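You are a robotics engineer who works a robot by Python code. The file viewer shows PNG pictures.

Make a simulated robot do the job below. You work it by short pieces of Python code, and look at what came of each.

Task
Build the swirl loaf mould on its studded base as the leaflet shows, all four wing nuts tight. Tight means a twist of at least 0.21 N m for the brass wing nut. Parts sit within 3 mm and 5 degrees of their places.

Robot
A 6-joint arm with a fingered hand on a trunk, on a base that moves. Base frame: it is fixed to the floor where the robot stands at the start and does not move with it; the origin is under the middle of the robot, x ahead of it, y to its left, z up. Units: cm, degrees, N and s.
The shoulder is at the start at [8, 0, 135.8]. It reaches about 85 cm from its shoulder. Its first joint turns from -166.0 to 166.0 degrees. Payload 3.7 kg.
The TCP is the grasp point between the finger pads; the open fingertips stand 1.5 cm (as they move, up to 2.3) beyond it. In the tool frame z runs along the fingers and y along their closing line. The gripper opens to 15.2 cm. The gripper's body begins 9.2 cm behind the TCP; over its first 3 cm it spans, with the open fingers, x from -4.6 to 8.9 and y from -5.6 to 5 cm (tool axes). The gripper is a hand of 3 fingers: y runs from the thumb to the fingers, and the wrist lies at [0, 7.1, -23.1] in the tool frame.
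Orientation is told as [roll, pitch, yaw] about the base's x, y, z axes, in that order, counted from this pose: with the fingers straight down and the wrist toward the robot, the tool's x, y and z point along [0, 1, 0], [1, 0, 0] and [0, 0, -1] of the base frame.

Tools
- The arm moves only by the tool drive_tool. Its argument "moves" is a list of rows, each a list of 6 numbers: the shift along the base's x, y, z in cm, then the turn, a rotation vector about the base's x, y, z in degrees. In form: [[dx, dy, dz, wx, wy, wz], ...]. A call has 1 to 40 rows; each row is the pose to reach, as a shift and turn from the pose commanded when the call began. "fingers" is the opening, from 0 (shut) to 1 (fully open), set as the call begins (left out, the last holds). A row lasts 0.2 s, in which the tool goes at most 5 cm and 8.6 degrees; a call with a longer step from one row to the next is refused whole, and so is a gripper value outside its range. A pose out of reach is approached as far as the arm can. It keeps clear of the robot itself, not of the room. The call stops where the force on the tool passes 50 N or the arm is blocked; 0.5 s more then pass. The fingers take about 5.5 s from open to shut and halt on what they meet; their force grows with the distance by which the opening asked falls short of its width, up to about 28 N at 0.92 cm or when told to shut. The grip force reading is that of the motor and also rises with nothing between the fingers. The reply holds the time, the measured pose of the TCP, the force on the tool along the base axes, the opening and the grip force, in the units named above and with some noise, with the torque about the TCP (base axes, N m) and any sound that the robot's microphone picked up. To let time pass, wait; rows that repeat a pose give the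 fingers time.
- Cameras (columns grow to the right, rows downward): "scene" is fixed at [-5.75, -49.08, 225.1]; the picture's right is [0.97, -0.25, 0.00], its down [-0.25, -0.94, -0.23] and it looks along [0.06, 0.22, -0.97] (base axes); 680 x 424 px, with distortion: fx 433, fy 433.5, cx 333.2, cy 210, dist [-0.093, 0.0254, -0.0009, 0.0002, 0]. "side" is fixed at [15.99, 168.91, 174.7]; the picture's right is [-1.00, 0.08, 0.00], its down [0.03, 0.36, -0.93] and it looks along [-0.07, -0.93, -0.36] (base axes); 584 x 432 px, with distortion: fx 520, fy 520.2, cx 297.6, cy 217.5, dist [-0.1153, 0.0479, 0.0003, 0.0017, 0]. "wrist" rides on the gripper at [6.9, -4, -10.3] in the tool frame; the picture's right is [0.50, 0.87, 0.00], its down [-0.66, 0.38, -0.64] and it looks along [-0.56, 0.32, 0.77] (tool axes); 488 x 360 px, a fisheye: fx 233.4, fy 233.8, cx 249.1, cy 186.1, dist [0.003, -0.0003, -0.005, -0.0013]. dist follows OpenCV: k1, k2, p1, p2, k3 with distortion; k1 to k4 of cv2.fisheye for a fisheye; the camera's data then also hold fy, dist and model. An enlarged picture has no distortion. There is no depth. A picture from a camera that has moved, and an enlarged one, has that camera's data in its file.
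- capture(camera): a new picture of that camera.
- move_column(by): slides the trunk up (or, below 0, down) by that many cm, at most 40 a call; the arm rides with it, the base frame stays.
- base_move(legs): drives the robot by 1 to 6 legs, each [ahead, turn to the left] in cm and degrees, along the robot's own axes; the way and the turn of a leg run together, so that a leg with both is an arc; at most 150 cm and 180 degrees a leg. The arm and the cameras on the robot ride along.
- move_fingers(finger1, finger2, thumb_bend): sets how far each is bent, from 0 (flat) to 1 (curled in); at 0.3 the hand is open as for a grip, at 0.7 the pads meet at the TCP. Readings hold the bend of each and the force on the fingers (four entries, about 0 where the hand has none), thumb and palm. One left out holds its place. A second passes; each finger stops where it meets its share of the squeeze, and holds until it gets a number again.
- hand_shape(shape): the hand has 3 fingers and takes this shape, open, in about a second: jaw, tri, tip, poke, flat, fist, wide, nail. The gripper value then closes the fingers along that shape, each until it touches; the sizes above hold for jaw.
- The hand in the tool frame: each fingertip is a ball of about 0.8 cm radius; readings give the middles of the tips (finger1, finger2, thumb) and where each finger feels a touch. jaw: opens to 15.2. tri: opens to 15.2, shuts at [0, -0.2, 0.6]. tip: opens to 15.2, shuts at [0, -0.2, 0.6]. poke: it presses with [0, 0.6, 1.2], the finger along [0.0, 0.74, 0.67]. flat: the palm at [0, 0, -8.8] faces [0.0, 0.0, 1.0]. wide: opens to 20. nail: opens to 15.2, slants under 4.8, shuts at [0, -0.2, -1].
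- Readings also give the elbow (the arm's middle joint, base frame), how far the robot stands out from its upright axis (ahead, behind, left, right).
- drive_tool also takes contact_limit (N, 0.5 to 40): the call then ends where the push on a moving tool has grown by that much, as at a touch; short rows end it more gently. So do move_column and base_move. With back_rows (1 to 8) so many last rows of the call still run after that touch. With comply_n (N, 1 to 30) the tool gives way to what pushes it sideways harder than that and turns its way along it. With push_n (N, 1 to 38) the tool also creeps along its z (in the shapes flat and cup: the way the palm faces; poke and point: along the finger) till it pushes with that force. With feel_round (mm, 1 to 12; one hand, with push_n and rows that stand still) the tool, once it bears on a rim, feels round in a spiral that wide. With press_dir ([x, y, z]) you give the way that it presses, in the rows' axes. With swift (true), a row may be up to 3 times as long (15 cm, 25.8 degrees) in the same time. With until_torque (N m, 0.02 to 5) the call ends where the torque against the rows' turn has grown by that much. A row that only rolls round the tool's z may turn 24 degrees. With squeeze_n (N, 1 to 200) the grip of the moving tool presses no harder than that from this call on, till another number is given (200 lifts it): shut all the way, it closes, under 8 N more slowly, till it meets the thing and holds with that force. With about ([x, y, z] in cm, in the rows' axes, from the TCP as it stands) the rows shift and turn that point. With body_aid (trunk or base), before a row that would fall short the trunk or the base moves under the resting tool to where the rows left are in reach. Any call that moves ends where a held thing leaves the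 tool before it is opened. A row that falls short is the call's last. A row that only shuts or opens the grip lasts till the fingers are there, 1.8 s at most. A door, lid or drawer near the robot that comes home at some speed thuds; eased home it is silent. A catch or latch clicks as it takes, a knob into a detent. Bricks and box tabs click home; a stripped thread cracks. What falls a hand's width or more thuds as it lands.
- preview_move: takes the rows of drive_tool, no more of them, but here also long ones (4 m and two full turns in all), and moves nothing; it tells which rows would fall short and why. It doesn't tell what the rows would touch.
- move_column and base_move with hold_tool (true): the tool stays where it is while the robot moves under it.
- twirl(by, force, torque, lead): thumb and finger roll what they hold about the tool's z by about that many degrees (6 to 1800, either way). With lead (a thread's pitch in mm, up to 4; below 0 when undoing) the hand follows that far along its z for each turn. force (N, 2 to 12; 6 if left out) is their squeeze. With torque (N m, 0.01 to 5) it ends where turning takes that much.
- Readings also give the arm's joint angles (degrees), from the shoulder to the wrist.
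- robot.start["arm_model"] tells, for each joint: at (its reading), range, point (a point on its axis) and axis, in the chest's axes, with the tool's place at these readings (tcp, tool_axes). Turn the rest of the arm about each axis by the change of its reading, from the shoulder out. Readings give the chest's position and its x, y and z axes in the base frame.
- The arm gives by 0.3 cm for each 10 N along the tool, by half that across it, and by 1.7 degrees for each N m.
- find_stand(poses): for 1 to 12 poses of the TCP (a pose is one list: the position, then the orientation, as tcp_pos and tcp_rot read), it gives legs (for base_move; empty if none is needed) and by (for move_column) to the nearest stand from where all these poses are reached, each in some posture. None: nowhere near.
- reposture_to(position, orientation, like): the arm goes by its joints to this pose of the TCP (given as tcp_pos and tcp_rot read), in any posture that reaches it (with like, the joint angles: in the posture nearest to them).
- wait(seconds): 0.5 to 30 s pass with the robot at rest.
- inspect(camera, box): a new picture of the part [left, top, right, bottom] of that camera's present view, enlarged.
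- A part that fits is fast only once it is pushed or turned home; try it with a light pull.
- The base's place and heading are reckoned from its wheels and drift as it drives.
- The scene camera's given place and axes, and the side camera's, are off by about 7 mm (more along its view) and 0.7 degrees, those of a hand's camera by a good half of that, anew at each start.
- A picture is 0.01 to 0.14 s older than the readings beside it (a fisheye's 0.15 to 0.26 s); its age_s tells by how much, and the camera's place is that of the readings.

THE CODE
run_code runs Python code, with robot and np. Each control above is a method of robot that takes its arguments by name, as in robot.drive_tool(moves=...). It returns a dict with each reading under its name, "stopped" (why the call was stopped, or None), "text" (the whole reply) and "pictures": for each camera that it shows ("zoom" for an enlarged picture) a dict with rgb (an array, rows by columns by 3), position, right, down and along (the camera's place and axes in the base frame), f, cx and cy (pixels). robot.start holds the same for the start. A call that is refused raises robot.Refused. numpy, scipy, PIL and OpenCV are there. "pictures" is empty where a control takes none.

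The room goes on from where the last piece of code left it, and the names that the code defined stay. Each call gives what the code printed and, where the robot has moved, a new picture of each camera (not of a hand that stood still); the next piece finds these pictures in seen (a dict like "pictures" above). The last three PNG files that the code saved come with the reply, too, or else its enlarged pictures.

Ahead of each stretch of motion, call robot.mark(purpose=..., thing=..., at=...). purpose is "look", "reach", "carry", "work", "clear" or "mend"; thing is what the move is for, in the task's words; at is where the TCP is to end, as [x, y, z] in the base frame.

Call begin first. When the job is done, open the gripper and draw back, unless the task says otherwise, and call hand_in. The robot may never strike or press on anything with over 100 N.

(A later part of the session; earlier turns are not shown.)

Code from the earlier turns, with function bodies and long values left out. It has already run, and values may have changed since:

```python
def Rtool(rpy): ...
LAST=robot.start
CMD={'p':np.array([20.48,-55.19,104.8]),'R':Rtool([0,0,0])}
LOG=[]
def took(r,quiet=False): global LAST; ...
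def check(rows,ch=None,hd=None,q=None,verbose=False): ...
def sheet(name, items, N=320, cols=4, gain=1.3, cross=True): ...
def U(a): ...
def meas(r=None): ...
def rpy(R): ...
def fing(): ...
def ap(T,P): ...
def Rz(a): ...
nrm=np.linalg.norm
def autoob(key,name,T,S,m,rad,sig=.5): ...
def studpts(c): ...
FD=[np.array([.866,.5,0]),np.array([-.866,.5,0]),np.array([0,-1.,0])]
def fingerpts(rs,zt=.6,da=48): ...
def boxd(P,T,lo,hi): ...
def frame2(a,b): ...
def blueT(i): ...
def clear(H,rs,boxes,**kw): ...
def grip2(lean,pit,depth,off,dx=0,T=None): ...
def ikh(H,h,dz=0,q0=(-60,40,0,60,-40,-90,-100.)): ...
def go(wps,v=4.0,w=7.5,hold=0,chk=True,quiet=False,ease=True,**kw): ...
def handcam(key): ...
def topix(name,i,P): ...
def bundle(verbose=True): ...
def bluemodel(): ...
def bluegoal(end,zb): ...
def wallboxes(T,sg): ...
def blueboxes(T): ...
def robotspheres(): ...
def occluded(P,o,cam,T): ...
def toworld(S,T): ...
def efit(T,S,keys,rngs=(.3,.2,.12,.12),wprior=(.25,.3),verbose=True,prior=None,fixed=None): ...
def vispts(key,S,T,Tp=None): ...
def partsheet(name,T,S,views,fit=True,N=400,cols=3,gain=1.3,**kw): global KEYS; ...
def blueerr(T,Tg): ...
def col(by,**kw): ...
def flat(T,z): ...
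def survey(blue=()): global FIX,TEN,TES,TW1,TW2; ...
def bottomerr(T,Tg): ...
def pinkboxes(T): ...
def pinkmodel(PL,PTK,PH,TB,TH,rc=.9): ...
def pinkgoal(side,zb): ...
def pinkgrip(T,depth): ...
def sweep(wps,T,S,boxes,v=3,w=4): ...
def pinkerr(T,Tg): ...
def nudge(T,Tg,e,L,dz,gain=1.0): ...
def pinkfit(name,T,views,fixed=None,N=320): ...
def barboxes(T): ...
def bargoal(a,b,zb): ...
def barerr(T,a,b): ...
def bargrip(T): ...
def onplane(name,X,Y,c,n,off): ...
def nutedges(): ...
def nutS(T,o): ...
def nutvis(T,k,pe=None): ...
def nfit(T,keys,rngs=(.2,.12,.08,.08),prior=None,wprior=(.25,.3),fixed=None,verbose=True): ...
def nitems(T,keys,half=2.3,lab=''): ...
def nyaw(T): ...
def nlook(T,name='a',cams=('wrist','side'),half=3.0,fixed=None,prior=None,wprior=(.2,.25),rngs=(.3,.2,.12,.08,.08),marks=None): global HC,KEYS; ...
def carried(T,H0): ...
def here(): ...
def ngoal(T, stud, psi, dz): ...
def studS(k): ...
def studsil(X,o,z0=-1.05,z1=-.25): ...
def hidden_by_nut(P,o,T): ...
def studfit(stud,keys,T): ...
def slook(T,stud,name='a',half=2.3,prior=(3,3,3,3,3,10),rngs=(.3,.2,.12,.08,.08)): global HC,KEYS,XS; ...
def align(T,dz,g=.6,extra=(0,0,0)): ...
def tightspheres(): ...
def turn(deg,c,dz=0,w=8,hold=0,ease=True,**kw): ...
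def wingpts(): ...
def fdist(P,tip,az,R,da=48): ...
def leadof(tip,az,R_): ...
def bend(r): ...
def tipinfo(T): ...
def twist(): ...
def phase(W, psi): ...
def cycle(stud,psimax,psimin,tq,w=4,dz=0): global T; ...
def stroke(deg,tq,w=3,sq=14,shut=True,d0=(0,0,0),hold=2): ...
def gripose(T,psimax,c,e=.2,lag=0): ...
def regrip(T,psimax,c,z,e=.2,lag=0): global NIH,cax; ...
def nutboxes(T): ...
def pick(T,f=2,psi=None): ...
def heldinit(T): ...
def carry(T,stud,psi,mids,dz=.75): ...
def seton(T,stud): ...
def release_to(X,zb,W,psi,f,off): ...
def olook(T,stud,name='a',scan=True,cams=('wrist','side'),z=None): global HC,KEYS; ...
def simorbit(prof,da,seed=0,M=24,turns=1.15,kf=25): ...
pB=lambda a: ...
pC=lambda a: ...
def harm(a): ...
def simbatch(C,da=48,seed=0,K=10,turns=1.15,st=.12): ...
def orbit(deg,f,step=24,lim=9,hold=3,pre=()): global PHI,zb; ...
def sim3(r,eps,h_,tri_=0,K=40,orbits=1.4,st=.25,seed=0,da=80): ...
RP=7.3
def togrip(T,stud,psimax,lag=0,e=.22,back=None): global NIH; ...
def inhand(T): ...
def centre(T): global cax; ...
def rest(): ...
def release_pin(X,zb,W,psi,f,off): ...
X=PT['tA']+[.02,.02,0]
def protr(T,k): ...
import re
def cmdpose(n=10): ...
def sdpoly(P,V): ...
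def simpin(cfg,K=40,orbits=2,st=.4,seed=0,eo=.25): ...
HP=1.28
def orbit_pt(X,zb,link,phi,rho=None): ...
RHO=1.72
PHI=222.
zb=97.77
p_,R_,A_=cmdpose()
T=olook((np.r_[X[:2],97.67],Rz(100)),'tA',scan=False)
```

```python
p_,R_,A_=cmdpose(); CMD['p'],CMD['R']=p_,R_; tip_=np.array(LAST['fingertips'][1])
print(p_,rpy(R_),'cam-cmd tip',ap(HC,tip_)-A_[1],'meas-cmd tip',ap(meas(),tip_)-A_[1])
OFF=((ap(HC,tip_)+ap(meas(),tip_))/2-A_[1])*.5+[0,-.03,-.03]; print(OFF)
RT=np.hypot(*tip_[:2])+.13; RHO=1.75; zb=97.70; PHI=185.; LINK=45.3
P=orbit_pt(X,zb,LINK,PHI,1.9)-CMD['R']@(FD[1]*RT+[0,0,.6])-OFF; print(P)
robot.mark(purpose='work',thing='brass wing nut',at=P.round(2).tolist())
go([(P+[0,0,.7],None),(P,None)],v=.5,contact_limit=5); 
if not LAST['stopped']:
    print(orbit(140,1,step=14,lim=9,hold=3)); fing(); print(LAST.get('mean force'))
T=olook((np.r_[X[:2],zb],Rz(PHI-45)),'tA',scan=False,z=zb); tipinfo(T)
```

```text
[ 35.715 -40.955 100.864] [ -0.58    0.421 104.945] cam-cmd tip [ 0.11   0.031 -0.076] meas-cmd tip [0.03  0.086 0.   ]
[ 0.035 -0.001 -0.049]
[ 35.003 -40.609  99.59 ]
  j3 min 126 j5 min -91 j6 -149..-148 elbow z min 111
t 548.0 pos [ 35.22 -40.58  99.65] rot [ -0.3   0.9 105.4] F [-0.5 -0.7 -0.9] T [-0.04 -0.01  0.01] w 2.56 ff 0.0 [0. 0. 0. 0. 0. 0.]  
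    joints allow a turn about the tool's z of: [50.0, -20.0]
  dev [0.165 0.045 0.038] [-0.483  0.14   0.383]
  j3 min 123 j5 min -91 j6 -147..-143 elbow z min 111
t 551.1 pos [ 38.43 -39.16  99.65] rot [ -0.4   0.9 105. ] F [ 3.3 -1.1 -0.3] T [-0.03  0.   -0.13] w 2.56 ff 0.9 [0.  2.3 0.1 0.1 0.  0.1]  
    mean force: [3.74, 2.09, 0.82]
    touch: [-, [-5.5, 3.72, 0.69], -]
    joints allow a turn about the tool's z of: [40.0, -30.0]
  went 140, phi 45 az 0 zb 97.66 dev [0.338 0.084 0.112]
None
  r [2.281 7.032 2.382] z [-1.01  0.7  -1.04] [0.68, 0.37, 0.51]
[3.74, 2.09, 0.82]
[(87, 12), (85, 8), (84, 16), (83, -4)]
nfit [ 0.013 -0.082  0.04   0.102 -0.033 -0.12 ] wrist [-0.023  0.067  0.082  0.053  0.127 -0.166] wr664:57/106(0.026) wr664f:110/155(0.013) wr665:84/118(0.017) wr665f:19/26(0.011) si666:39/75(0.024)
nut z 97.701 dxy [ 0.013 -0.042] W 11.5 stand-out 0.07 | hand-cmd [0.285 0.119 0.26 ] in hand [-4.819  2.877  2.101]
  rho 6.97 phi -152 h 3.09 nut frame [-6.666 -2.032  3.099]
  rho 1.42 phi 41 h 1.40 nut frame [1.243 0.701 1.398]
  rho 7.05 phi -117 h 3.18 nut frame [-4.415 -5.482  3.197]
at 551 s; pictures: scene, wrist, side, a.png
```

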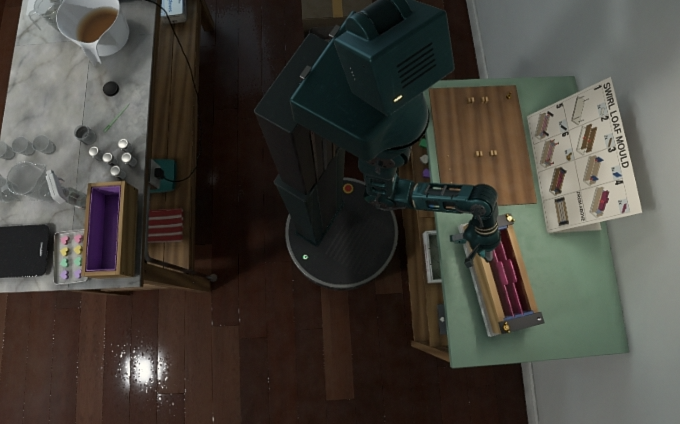

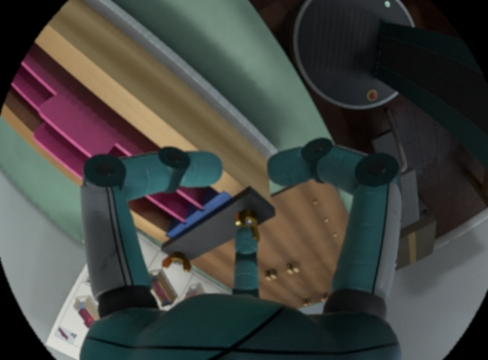

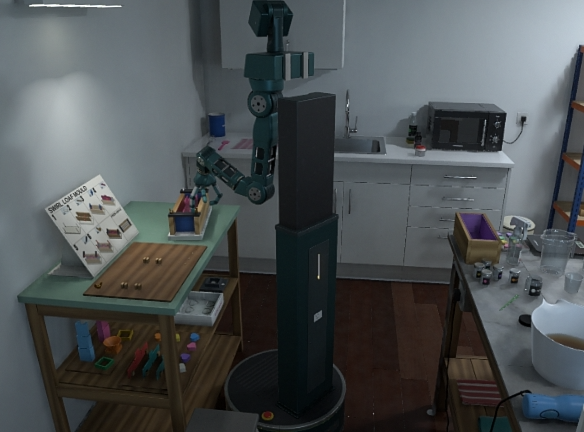

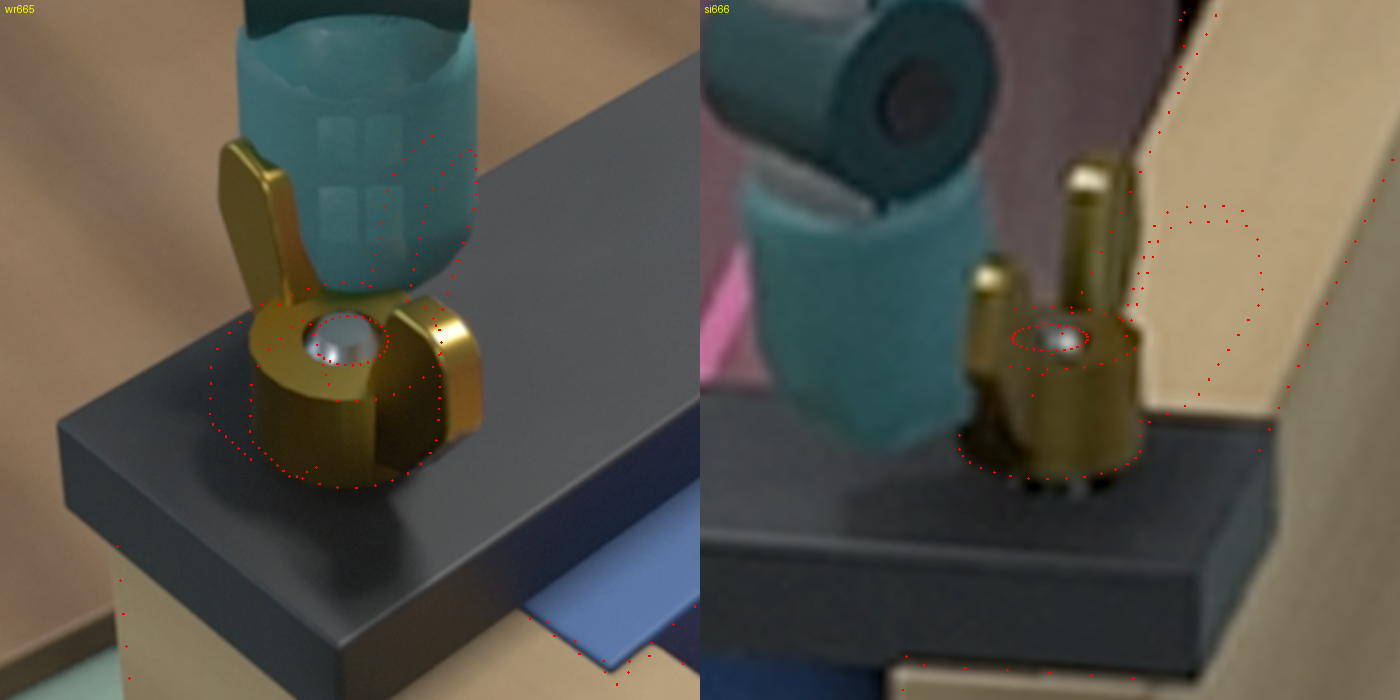

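```python
T=olook((np.r_[X[:2],97.66],Rz(76)),'tA',scan=False); tipinfo(T)
```

```text
[(119, 76), (118, 76), (118, 76), (117, 76)]
nfit [-0.001 -0.055  0.048  0.041  0.206 -0.083] wrist [-0.012  0.035  0.085  0.147  0.163 -0.175] wr667:86/123(0.019) wr667f:112/161(0.017) wr668:116/134(0.010) wr668f:21/29(0.016) si669:68/109(0.017)
nut z 97.708 dxy [-0.001 -0.015] W 75.8 stand-out 0.095 | hand-cmd [0.29  0.104 0.268] in hand [-4.811  2.921  2.105]
  rho 6.98 phi -151 h 3.09 nut frame [-4.765  5.107  3.074]
  rho 1.41 phi 39 h 1.41 nut frame [ 1.132 -0.841  1.41 ]
  rho 7.08 phi -117 h 3.18 nut frame [-6.899  1.584  3.173]
at 551 s; pictures: a.png
```

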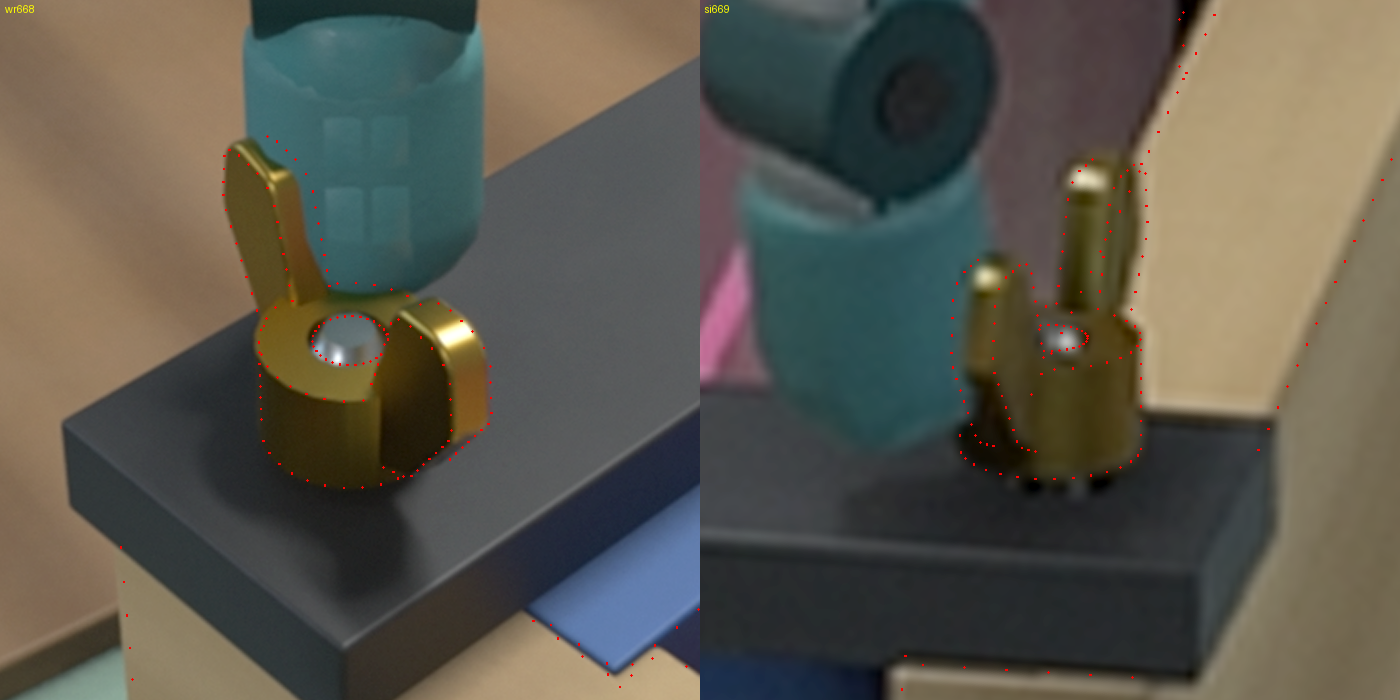

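```python
EA=.35
def orbit(deg,f,step=18,lim=9,hold=3):
    global PHI,zb
    n=int(np.ceil(deg/step)); A=np.arange(1,n+1)*deg/n
    P=np.array([orbit_pt(X,max(97.52,zb-a/3600),LINK,PHI-a)-CMD['R']@(FD[f]*(RT-EA*np.cos(np.radians(LINK-PHI+a)))+[0,0,.6])-OFF for a in A])
    rows=np.c_[P-CMD['p'],np.zeros((n,3))]; assert check(rows)
    r=took(robot.drive_tool(moves=np.vstack([rows]+[rows[-1]]*hold).round(4).tolist(),contact_limit=lim))
    if r['stopped']:
        k=min(n,int(re.search(r'row (\d+)',r['stopped']).group(1))); CMD['p'],CMD['R'],_=cmdpose(); j=np.arange(max(0,k-5),k); deg=A[j[nrm(P[j]-CMD['p'],axis=1).argmin()]]
    else: CMD['p']=P[-1]
    PHI-=deg; zb=max(97.52,zb-deg/3600); print('  went %.0f, phi %.0f az %.0f zb %.2f'%(deg,PHI%360,(LINK-PHI)%360,zb),'dev',meas()[0]-CMD['p']); return r['stopped']
RT=7.47; RHO=1.78; HP=1.2; zb=97.69; OFF=np.array([.06,0,0.])
print(orbit(215,1,step=15,lim=9,hold=3)); fing(); print(LAST.get('mean force'))
T=olook((np.r_[X[:2],zb],Rz(PHI-45)),'tA',scan=False); tipinfo(T)
```

```text
j3 min 120 j5 min -91 j6 -149..-142 elbow z min 111
t 555.1 pos [ 35.21 -40.72  99.3 ] rot [ -0.4   0.8 105.3] F [-0.1  0.  -1.2] T [-0.01  0.   -0.01] w 2.54 ff 0.0 [0.  0.  0.  0.  0.  0.1]  
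    mean force: [-0.58, 0.26, 0.19]
    joints allow a turn about the tool's z of: [50.0, -20.0]
  went 215, phi 190 az 215 zb 97.63 dev [ 0.125  0.037 -0.077]
None
  r [2.281 7.338 2.382] z [-1.01  0.63 -1.04] [0.68, 0.35, 0.51]
[-0.58, 0.26, 0.19]
[(43, 168), (42, 162), (40, 146), (40, 160)]
nfit [-0.016 -0.082  0.067  0.247 -0.016 -4.393] wrist [-0.023 -0.027  0.086 -0.016 -0.178  0.097] wr670:27/41(0.020) wr670f:101/163(0.019) wr671:45/53(0.011) wr671f:34/43(0.017) si672:52/77(0.017)
nut z 97.698 dxy [-0.016 -0.042] W 163.6 stand-out -0.07 | hand-cmd [ 0.086 -0.095  0.001] in hand [-8.461  3.72   1.718]
  rho 10.72 phi -151 h 2.66 nut frame [7.548 7.6   2.69 ]
  rho 2.11 phi -163 h 1.07 nut frame [1.772 1.147 1.07 ]
  rho 10.34 phi -129 h 2.78 nut frame [3.926 9.56  2.814]
at 555 s; pictures: scene, wrist, side, a.png
```

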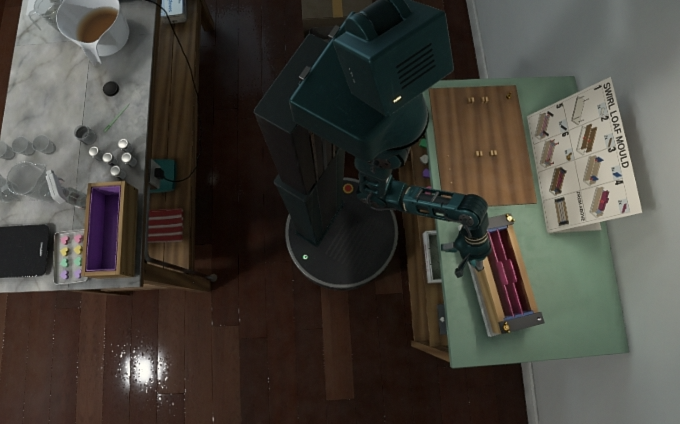

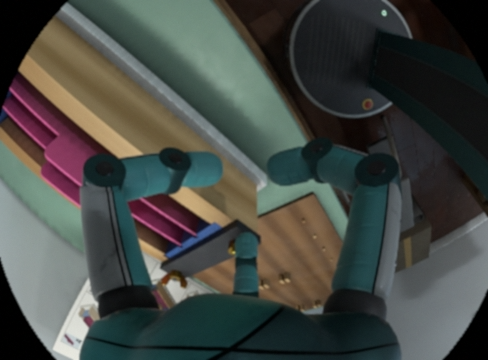

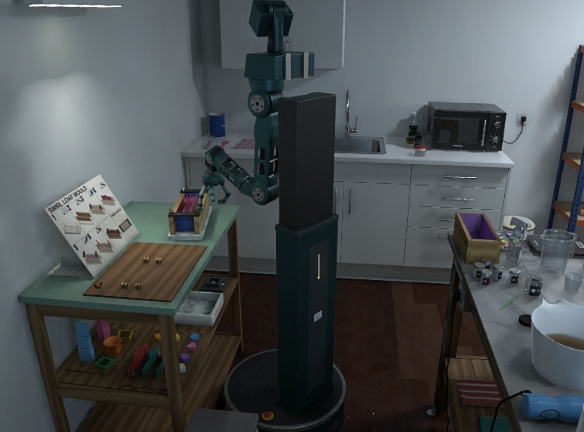

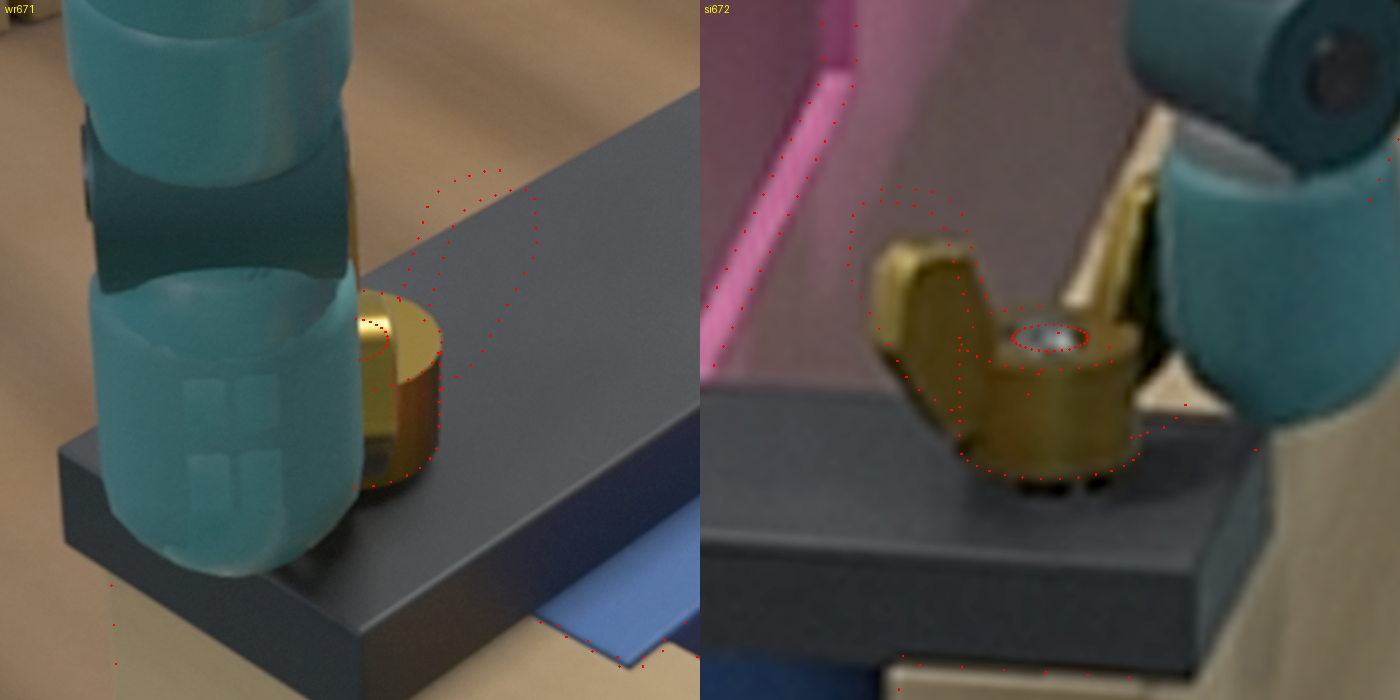

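```python
c=np.r_[X[:2],98.1]
sheet('a',[('',k,c,1.15) for k in('si646','si651','si657','si663','si669','si672')],N=460,cols=3,cross=True,gain=1.8)
```

```text
at 555 s; pictures: a.png
```

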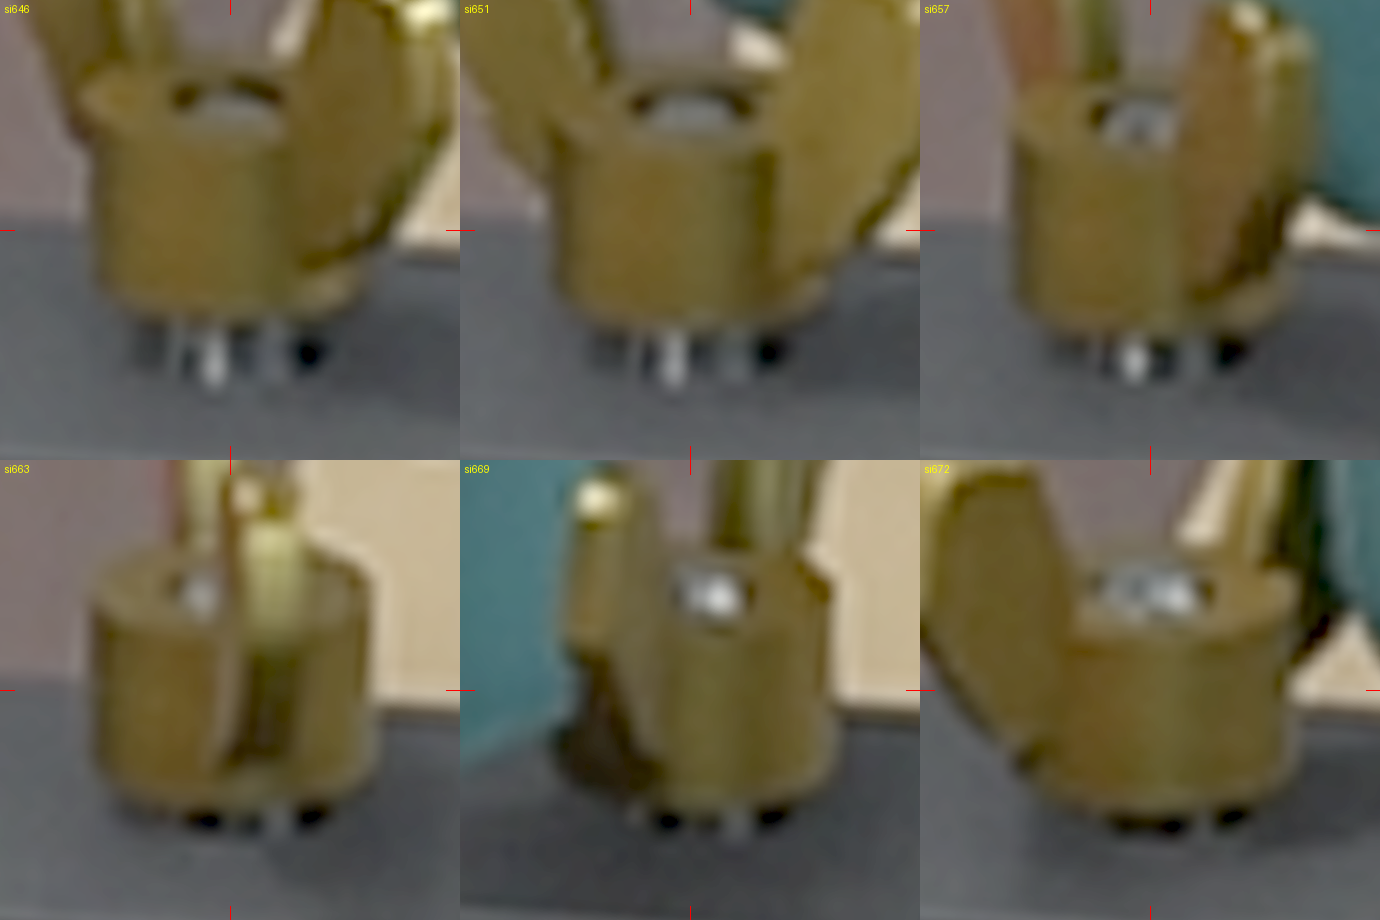

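```python
for r_ in LOG:
    if r_.get('shape')=='fingers' and r_['clock']>272:
        t=np.array(r_['fingertips'][1]); R=Rtool(r_['tcp_rot']); F=R.T@np.array(r_.get('mean force',r_['force'])); lat=np.cross([0,0,1],FD[1])
        print(r_['clock'],'rad %.2f lat %.2f z %.2f'%(t@FD[1],t@lat,t[2]),'| F rad %.1f lat %.1f z %.1f'%(F@FD[1],F@lat,F[2]),'m' if 'mean force' in r_ else ' ',r_['finger forces'][1],r_['wrist_torque'],r_.get('touch'),str(r_['stopped'])[:17])
T=olook((np.r_[X[:2],97.69],Rz(47)),'tA',scan=False); tipinfo(T)
```

```text
272.7 rad 2.47 lat 0.00 z 0.25 | F rad -0.2 lat 0.2 z -0.2 m 0.0 [0.02, -0.02, 0.02] None None
273.6 rad 2.84 lat 0.09 z 0.62 | F rad 0.1 lat -0.0 z 0.2 m 0.0 [-0.01, 0.01, -0.01] None None
278.7 rad 2.64 lat 0.03 z 0.68 | F rad -0.4 lat 0.7 z -0.6   0.0 [-0.04, -0.01, -0.02] None stopped in row 16
281.1 rad 2.88 lat -0.06 z 0.58 | F rad 1.4 lat -1.2 z -0.7 m 1.9 [0.02, 0.0, 0.02] [None, [-2.07, 0.98, 0.66], None] None
287.1 rad 2.88 lat -0.06 z 0.58 | F rad 1.3 lat -1.1 z -0.2 m 1.9 [0.03, 0.03, 0.02] [None, [-2.1, 0.91, 0.56], None] None
293.6 rad 2.97 lat 0.04 z 0.72 | F rad 1.2 lat 1.3 z 0.0   1.9 [0.04, 0.01, -0.02] [None, [-2.0, 1.76, 0.66], None] None
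298.6 rad 2.21 lat -0.03 z 0.39 | F rad -1.7 lat -3.7 z -2.6   4.7 [0.05, -0.04, 0.11] [None, [-2.71, 0.91, 0.6], None] stopped in row 22
411.5 rad 2.70 lat -0.04 z 0.48 | F rad -0.0 lat 0.1 z 0.0 m 0.0 [0.01, -0.05, 0.02] None None
415.8 rad 2.97 lat 0.00 z 0.66 | F rad -6.9 lat -6.8 z -6.2   12.4 [0.12, -0.08, 0.26] [None, [-3.41, 1.4, 0.91], None] stopped in row 15
416.8 rad 3.39 lat 0.01 z 0.82 | F rad -0.6 lat 0.3 z -0.5   0.0 [0.02, 0.01, -0.01] None None
425.7 rad 2.37 lat -0.04 z 1.06 | F rad -0.6 lat -3.1 z -0.4 m 2.7 [0.02, 0.0, 0.05] [None, [-2.22, 0.49, 1.01], None] None
432.7 rad 2.77 lat -0.08 z 1.36 | F rad 2.0 lat 1.2 z -1.1   3.0 [0.01, -0.05, -0.08] [None, [-2.04, 1.77, 1.53], None] None
440.4 rad 2.94 lat 0.06 z 1.65 | F rad 2.4 lat 0.7 z 0.3 m 2.3 [0.03, -0.05, -0.01] [None, [-1.85, 1.57, 1.38], None] None
441.7 rad 3.55 lat 0.04 z 1.02 | F rad 0.3 lat 0.2 z -0.2 m 0.0 [-0.01, -0.01, 0.0] None None
442.7 rad 2.87 lat 0.04 z 0.47 | F rad 1.2 lat 0.4 z 0.2 m 2.1 [-0.02, -0.02, -0.02] [None, [-1.76, 1.4, 0.53], None] None
446.1 rad 2.96 lat -0.03 z 0.53 | F rad -5.9 lat -3.5 z -2.0   6.2 [0.01, 0.02, 0.13] [None, [-3.41, 1.6, 0.95], None] stopped in row 13
447.7 rad 2.85 lat -0.09 z 0.71 | F rad -0.3 lat 0.3 z -0.4   0.0 [0.03, -0.01, 0.03] None None
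449.0 rad 9.65 lat 0.08 z -0.22 | F rad 0.2 lat 0.0 z -0.1 m 0.0 [0.01, -0.02, 0.01] None None
450.0 rad 11.37 lat 0.09 z -1.20 | F rad -0.2 lat 0.0 z -0.0 m 0.0 [-0.02, 0.03, 0.03] None None
451.0 rad 11.37 lat 0.09 z -1.20 | F rad -0.1 lat 0.2 z -0.1 m 0.0 [-0.01, -0.03, 0.03] None None
452.0 rad 11.37 lat 0.09 z -1.20 | F rad 0.3 lat 0.1 z 0.2 m 0.0 [-0.02, 0.0, -0.02] None None
453.0 rad 11.37 lat 0.09 z -1.20 | F rad -0.2 lat 0.1 z -0.1 m 0.1 [0.0, 0.01, -0.01] None None
454.0 rad 11.37 lat 0.09 z -1.20 | F rad -0.0 lat -0.0 z 0.1 m 0.1 [-0.02, 0.04, -0.04] None None
455.2 rad 7.65 lat 0.04 z 0.60 | F rad -0.1 lat 0.1 z -0.3 m 0.0 [-0.01, 0.0, -0.01] None None
456.9 rad 7.52 lat -0.02 z 0.61 | F rad -0.1 lat 0.3 z -0.1 m 0.1 [0.03, -0.02, 0.03] None None
462.2 rad 7.47 lat 0.08 z 0.66 | F rad -3.7 lat 3.0 z -2.8   4.3 [0.15, -0.17, -0.15] [None, [-6.71, 4.47, 0.57], None] stopped in row 23
521.3 rad 5.77 lat -0.01 z 0.38 | F rad -0.1 lat 0.1 z -0.2 m 0.1 [0.0, 0.01, 0.0] None None
522.1 rad 7.38 lat -0.05 z 0.62 | F rad 0.2 lat -0.1 z -0.0 m 0.0 [-0.01, 0.01, 0.01] None None
527.9 rad 7.96 lat 0.06 z 0.16 | F rad 0.3 lat -0.6 z -1.3   0.1 [-0.04, 0.01, 0.0] None stopped in row 26
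529.2 rad 6.96 lat -0.07 z 0.79 | F rad 0.5 lat -0.1 z -1.2 m 0.0 [0.0, 0.02, 0.02] None None
535.3 rad 7.62 lat 0.05 z 0.48 | F rad -3.7 lat 0.5 z 1.0 m 1.4 [-0.05, 0.03, 0.02] [None, [-7.53, 4.1, 0.05], None] None
544.6 rad 8.80 lat 0.12 z 0.18 | F rad 1.3 lat 3.2 z -0.1   5.0 [0.03, -0.05, -0.33] [None, [-7.75, 4.99, 0.72], None] stopped in row 40
545.7 rad 8.40 lat 0.00 z 0.20 | F rad 0.2 lat 0.3 z 0.5   0.0 [0.0, -0.02, 0.0] None None
546.6 rad 7.54 lat -0.01 z 0.65 | F rad 0.1 lat -0.2 z 0.1 m 0.0 [0.0, -0.01, 0.01] None None
548.0 rad 7.54 lat -0.01 z 0.65 | F rad -0.8 lat 0.1 z 0.9   0.0 [-0.04, -0.01, 0.01] None None
551.1 rad 7.03 lat 0.04 z 0.70 | F rad 4.1 lat 1.2 z -0.8 m 2.3 [-0.03, 0.0, -0.13] [None, [-5.5, 3.72, 0.69], None] None
555.1 rad 7.34 lat 0.01 z 0.63 | F rad -0.2 lat -0.6 z -0.2 m 0.0 [-0.01, 0.0, -0.01] None None
[(56, 47), (56, 47), (56, 47), (50, 51)]
nfit [ 0.009 -0.071  0.008 -0.046 -0.089 -0.265] wrist [ 0.005 -0.018  0.078  0.055 -0.122  0.055] wr673:31/44(0.016) wr673f:102/161(0.021) wr674:51/55(0.007) wr674f:32/43(0.020) si675:65/97(0.017)
nut z 97.698 dxy [ 0.009 -0.031] W 46.9 stand-out -0.07 | hand-cmd [ 0.108 -0.078 -0.006] in hand [-8.461  3.717  1.711]
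  rho 10.72 phi -151 h 2.66 nut frame [-10.182   3.335   2.67 ]
  rho 2.11 phi -163 h 1.06 nut frame [-1.82   1.068  1.064]
  rho 10.34 phi -129 h 2.77 nut frame [-10.313  -0.782   2.769]
at 555 s; pictures: a.png
```

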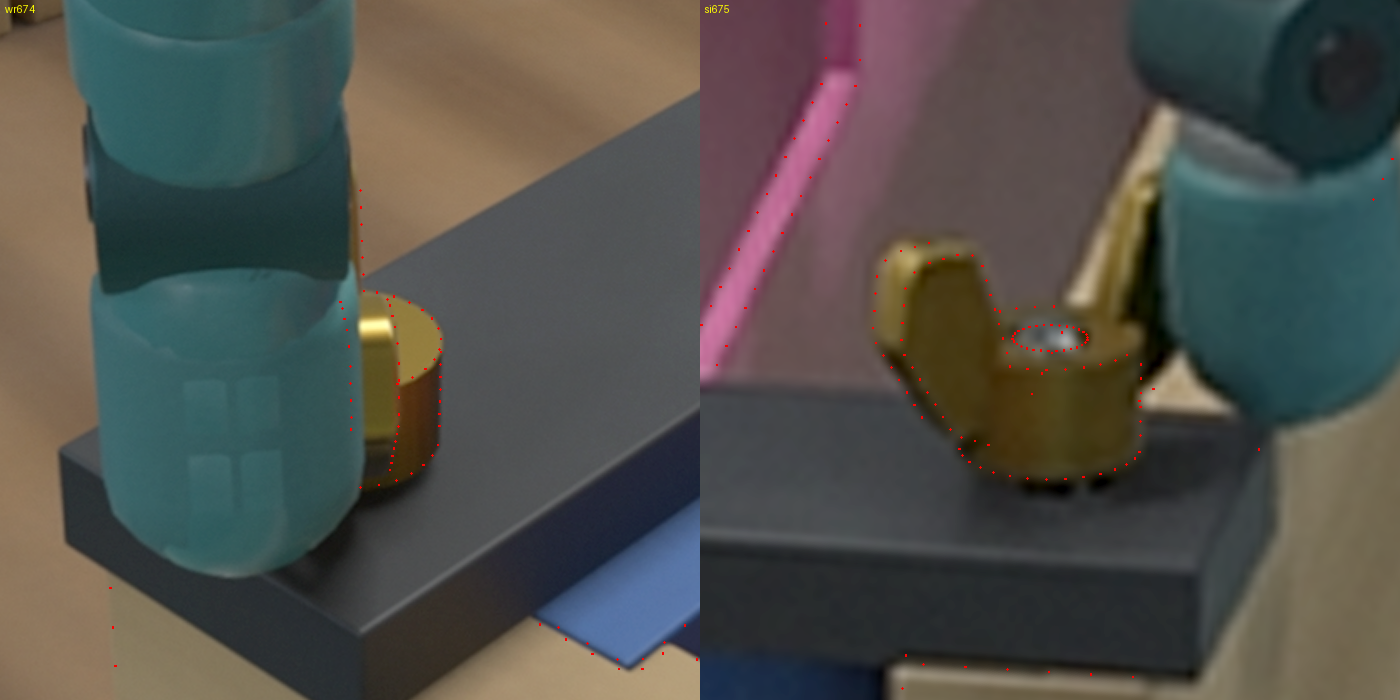

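```python
EA=0.; RT=7.5; RHO=1.68; HP=1.2; zb=97.68; OFF=np.array([.09,0,0.])
print(orbit(505,1,step=15,lim=9,hold=3)); fing(); print(LAST.get('mean force'))
T=olook((np.r_[X[:2],97.63],Rz(PHI-45)),'tA'); tipinfo(T)
```

```text
j3 min 121 j5 min -91 j6 -148..-142 elbow z min 111
t 562.7 pos [ 38.1  -38.95  99.35] rot [ -0.2   0.7 105.7] F [-1.9  1.9 -0.1] T [0.02 0.02 0.19] w 2.52 ff 1.1 [0.  2.6 0.1 0.1 0.  0. ]  
    mean force: [-1.86, 1.63, -0.02]
    touch: [-, [-6.28, 3.02, 0.61], -]
    joints allow a turn about the tool's z of: [40.0, -30.0]
  went 505, phi 45 az 0 zb 97.54 dev [-0.     0.213  0.001]
None
  r [2.281 7.25  2.382] z [-1.01  0.6  -1.04] [0.68, 0.36, 0.51]
[-1.86, 1.63, -0.02]
[(112, 22), (111, 22), (109, 20), (108, 33)]
nfit [ 0.02  -0.082 -0.03  -0.039 -0.066  0.228] wrist [ 0.004 -0.002 -0.071  0.107  0.101  0.283] wr676:95/119(0.019) wr676f:96/151(0.019) wr677:111/131(0.011) wr677f:15/33(0.046) si678:58/76(0.012)
nut z 97.600 dxy [ 0.02  -0.042] W 22.3 stand-out 0.185 | hand-cmd [ 0.104  0.21  -0.049] in hand [-5.002  2.569  1.651]
  rho 7.08 phi -153 h 2.64 nut frame [-7.058 -0.572  2.648]
  rho 1.66 phi 57 h 1.05 nut frame [1.376 0.933 1.046]
  rho 6.96 phi -119 h 2.71 nut frame [-5.426 -4.355  2.714]
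at 563 s; pictures: scene, wrist, side, a.png
```

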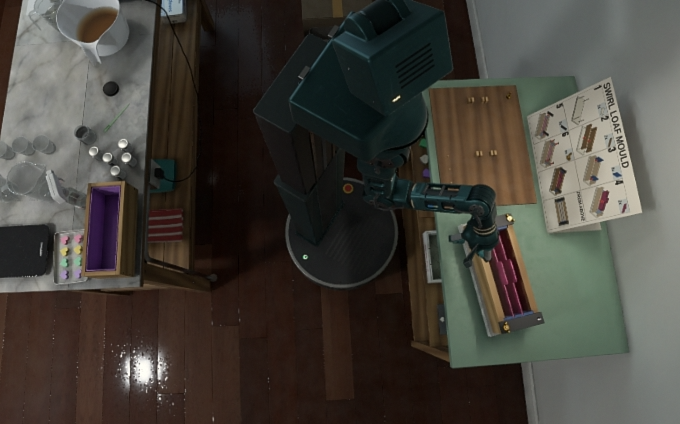

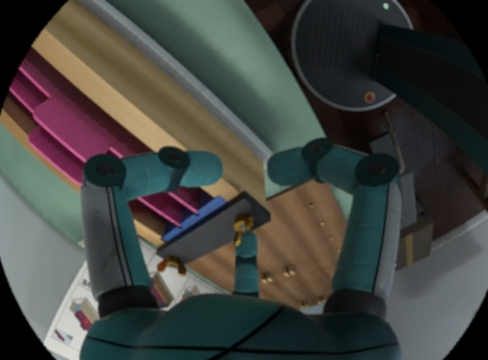

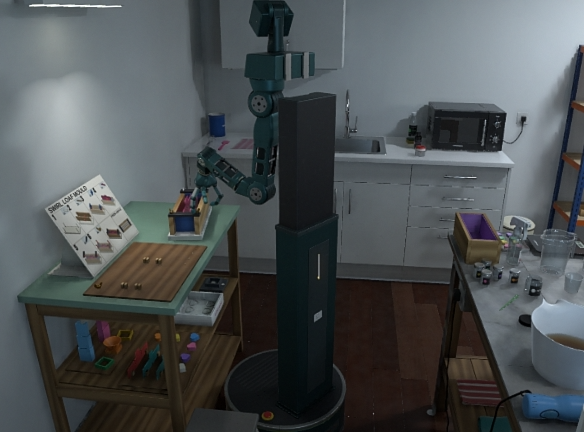

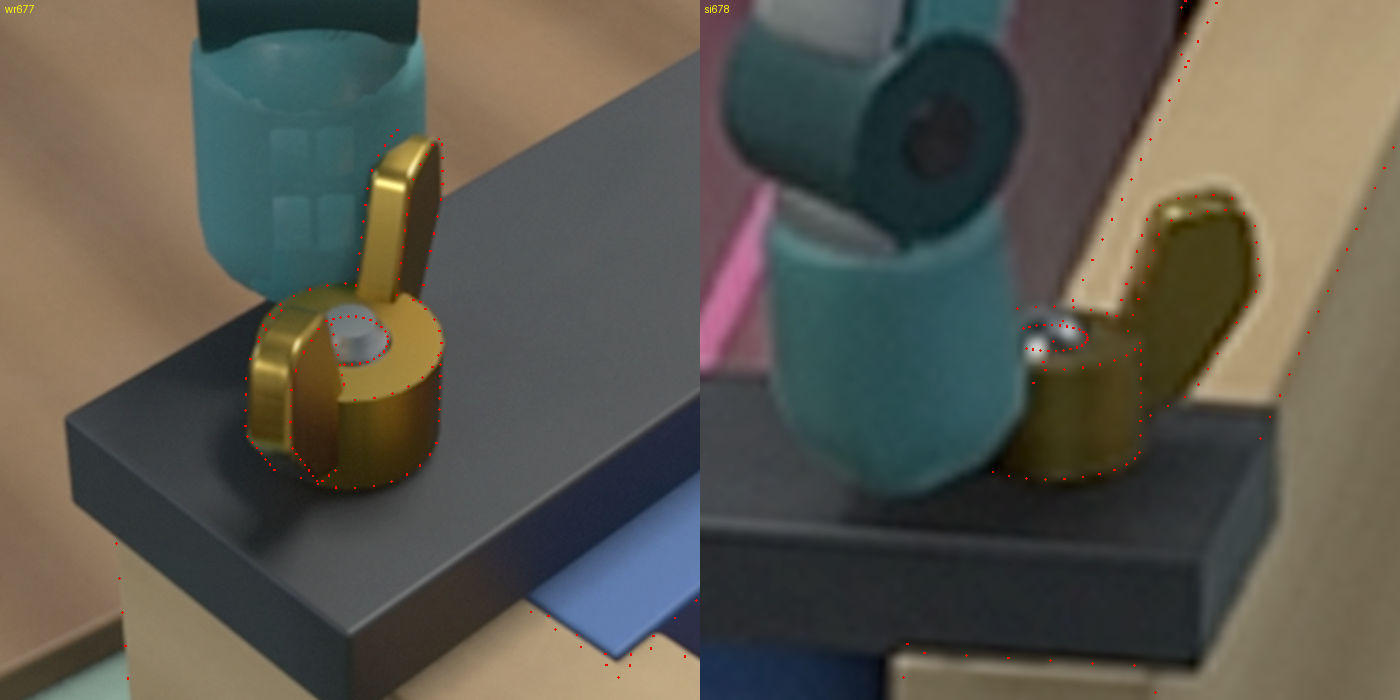

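```python
zb=97.57
print(orbit(360,1,step=12,lim=7,hold=3)); fing(); print(LAST.get('mean force'))
T=olook((np.r_[X[:2],97.53],Rz(PHI-30)),'tA'); tipinfo(T)
```

```text
j3 min 120 j5 min -90 j6 -148..-143 elbow z min 111
t 569.5 pos [ 38.03 -38.93  99.23] rot [ -0.1   0.7 105.7] F [-2.2  1.1  0. ] T [0.02 0.03 0.2 ] w 2.52 ff 1.2 [0.  2.6 0.  0.  0.  0. ]  
    mean force: [-1.64, 1.86, -0.71]
    touch: [-, [-6.43, 3.0, 0.67], -]
    joints allow a turn about the tool's z of: [40.0, -30.0]
  went 360, phi 45 az 0 zb 97.52 dev [-0.046  0.215 -0.045]
None
  r [2.281 7.25  2.382] z [-1.01  0.6  -1.04] [0.68, 0.36, 0.51]
[-1.64, 1.86, -0.71]
[(113, 20), (112, 20), (110, 20), (110, 20)]
nfit [ 0.015 -0.065 -0.031 -0.001 -0.027 -0.12 ] wrist [-0.119 -0.017 -0.163  0.238 -0.021 -0.227] wr679:90/119(0.019) wr679f:99/151(0.021) wr680:114/132(0.013) wr680f:19/37(0.030) si681:65/79(0.013)
nut z 97.499 dxy [ 0.015 -0.025] W 20.0 stand-out 0.285 | hand-cmd [-0.047  0.142  0.011] in hand [-5.137  2.659  1.807]
  rho 7.24 phi -153 h 2.78 nut frame [-7.188 -0.864  2.783]
  rho 1.50 phi 57 h 1.21 nut frame [1.2   0.898 1.206]
  rho 7.12 phi -120 h 2.86 nut frame [-5.441 -4.595  2.857]
at 570 s; pictures: scene, wrist, side, a.png
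```

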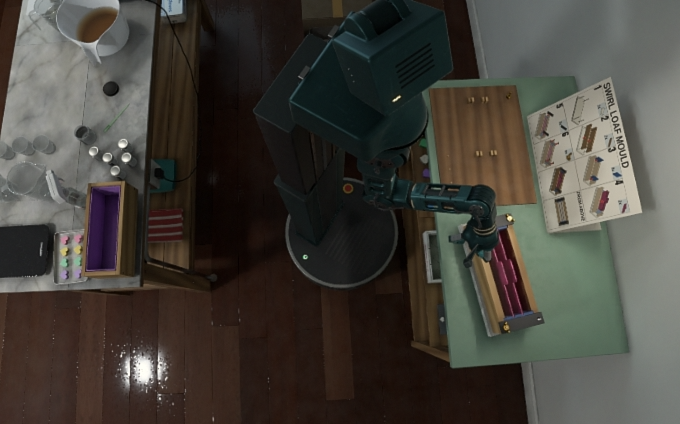

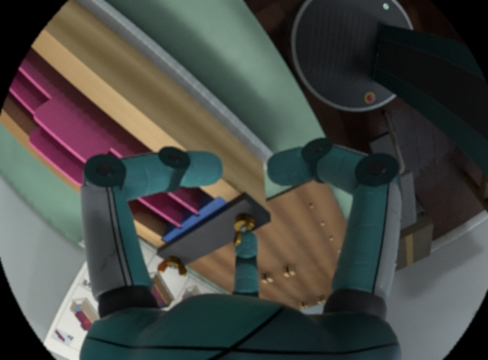

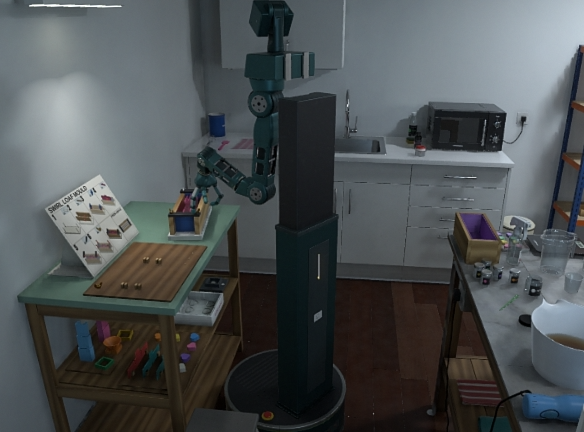

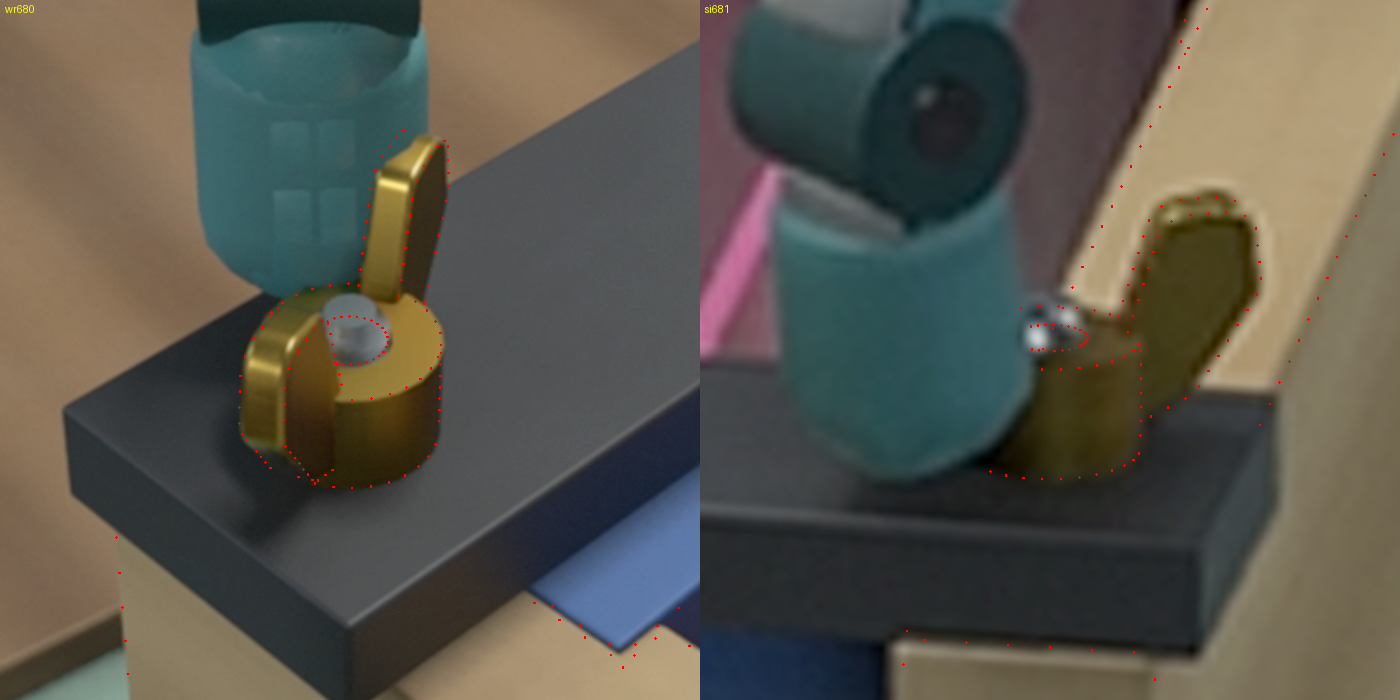

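```python
print(orbit(165,1,step=11,lim=6,hold=3)); fing(); print(LAST.get('mean force'))
T=olook((np.r_[X[:2],97.48],Rz(PHI-40)),'tA',scan=False); tipinfo(T)
```

```text
j3 min 120 j5 min -90 j6 -148..-143 elbow z min 112
t 572.7 pos [ 37.81 -41.97  99.44] rot [ -0.4   1.  105.1] F [2.7 1.3 0.1] T [-0.01 -0.02 -0.07] w 2.52 ff 1.1 [0.  3.1 0.  0.  0.1 0.1] STOP stopped in row 13: the force on the tool changed by as much as was asked; the commanded pose now lies on the row's line, as far along as the tool got
    touch: [-, [-6.32, 4.11, 0.35], -]
    joints allow a turn about the tool's z of: [50.0, -20.0]
    stopped in row 13: the force on the tool changed by as much as was asked; the commanded pose now lies on the row's line, as far along as the tool got
  went 121, phi 284 az 121 zb 97.52 dev [0.301 0.019 0.069]
stopped in row 13: the force on the tool changed by as much as was asked; the commanded pose now lies on the row's line, as far along as the tool got
  r [2.281 7.894 2.382] z [-1.01  0.39 -1.04] [0.68, 0.33, 0.51]
None
[(115, -84), (96, -94), (94, -96), (83, -110)]
nfit [ 0.008 -0.069 -0.007  0.027 -0.401  0.78 ] wrist [ 0.011  0.048 -0.042 -0.058  0.076 -0.02 ] wr682:103/140(0.019) wr682f:113/183(0.024) wr683:133/145(0.012) wr683f:21/32(0.021) si684:87/115(0.013)
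nut z 97.473 dxy [ 0.008 -0.029] W 97.1 stand-out 0.325 | hand-cmd [0.27  0.071 0.074] in hand [-6.23   5.457  1.81 ]
  rho 9.20 phi -138 h 2.86 nut frame [ 5.293 -7.507  2.908]
  rho 1.53 phi -53 h 1.45 nut frame [1.331 0.764 1.442]
  rho 9.92 phi -113 h 2.96 nut frame [ 8.557 -4.994  2.992]
at 573 s; pictures: scene, wrist, side, a.png
```

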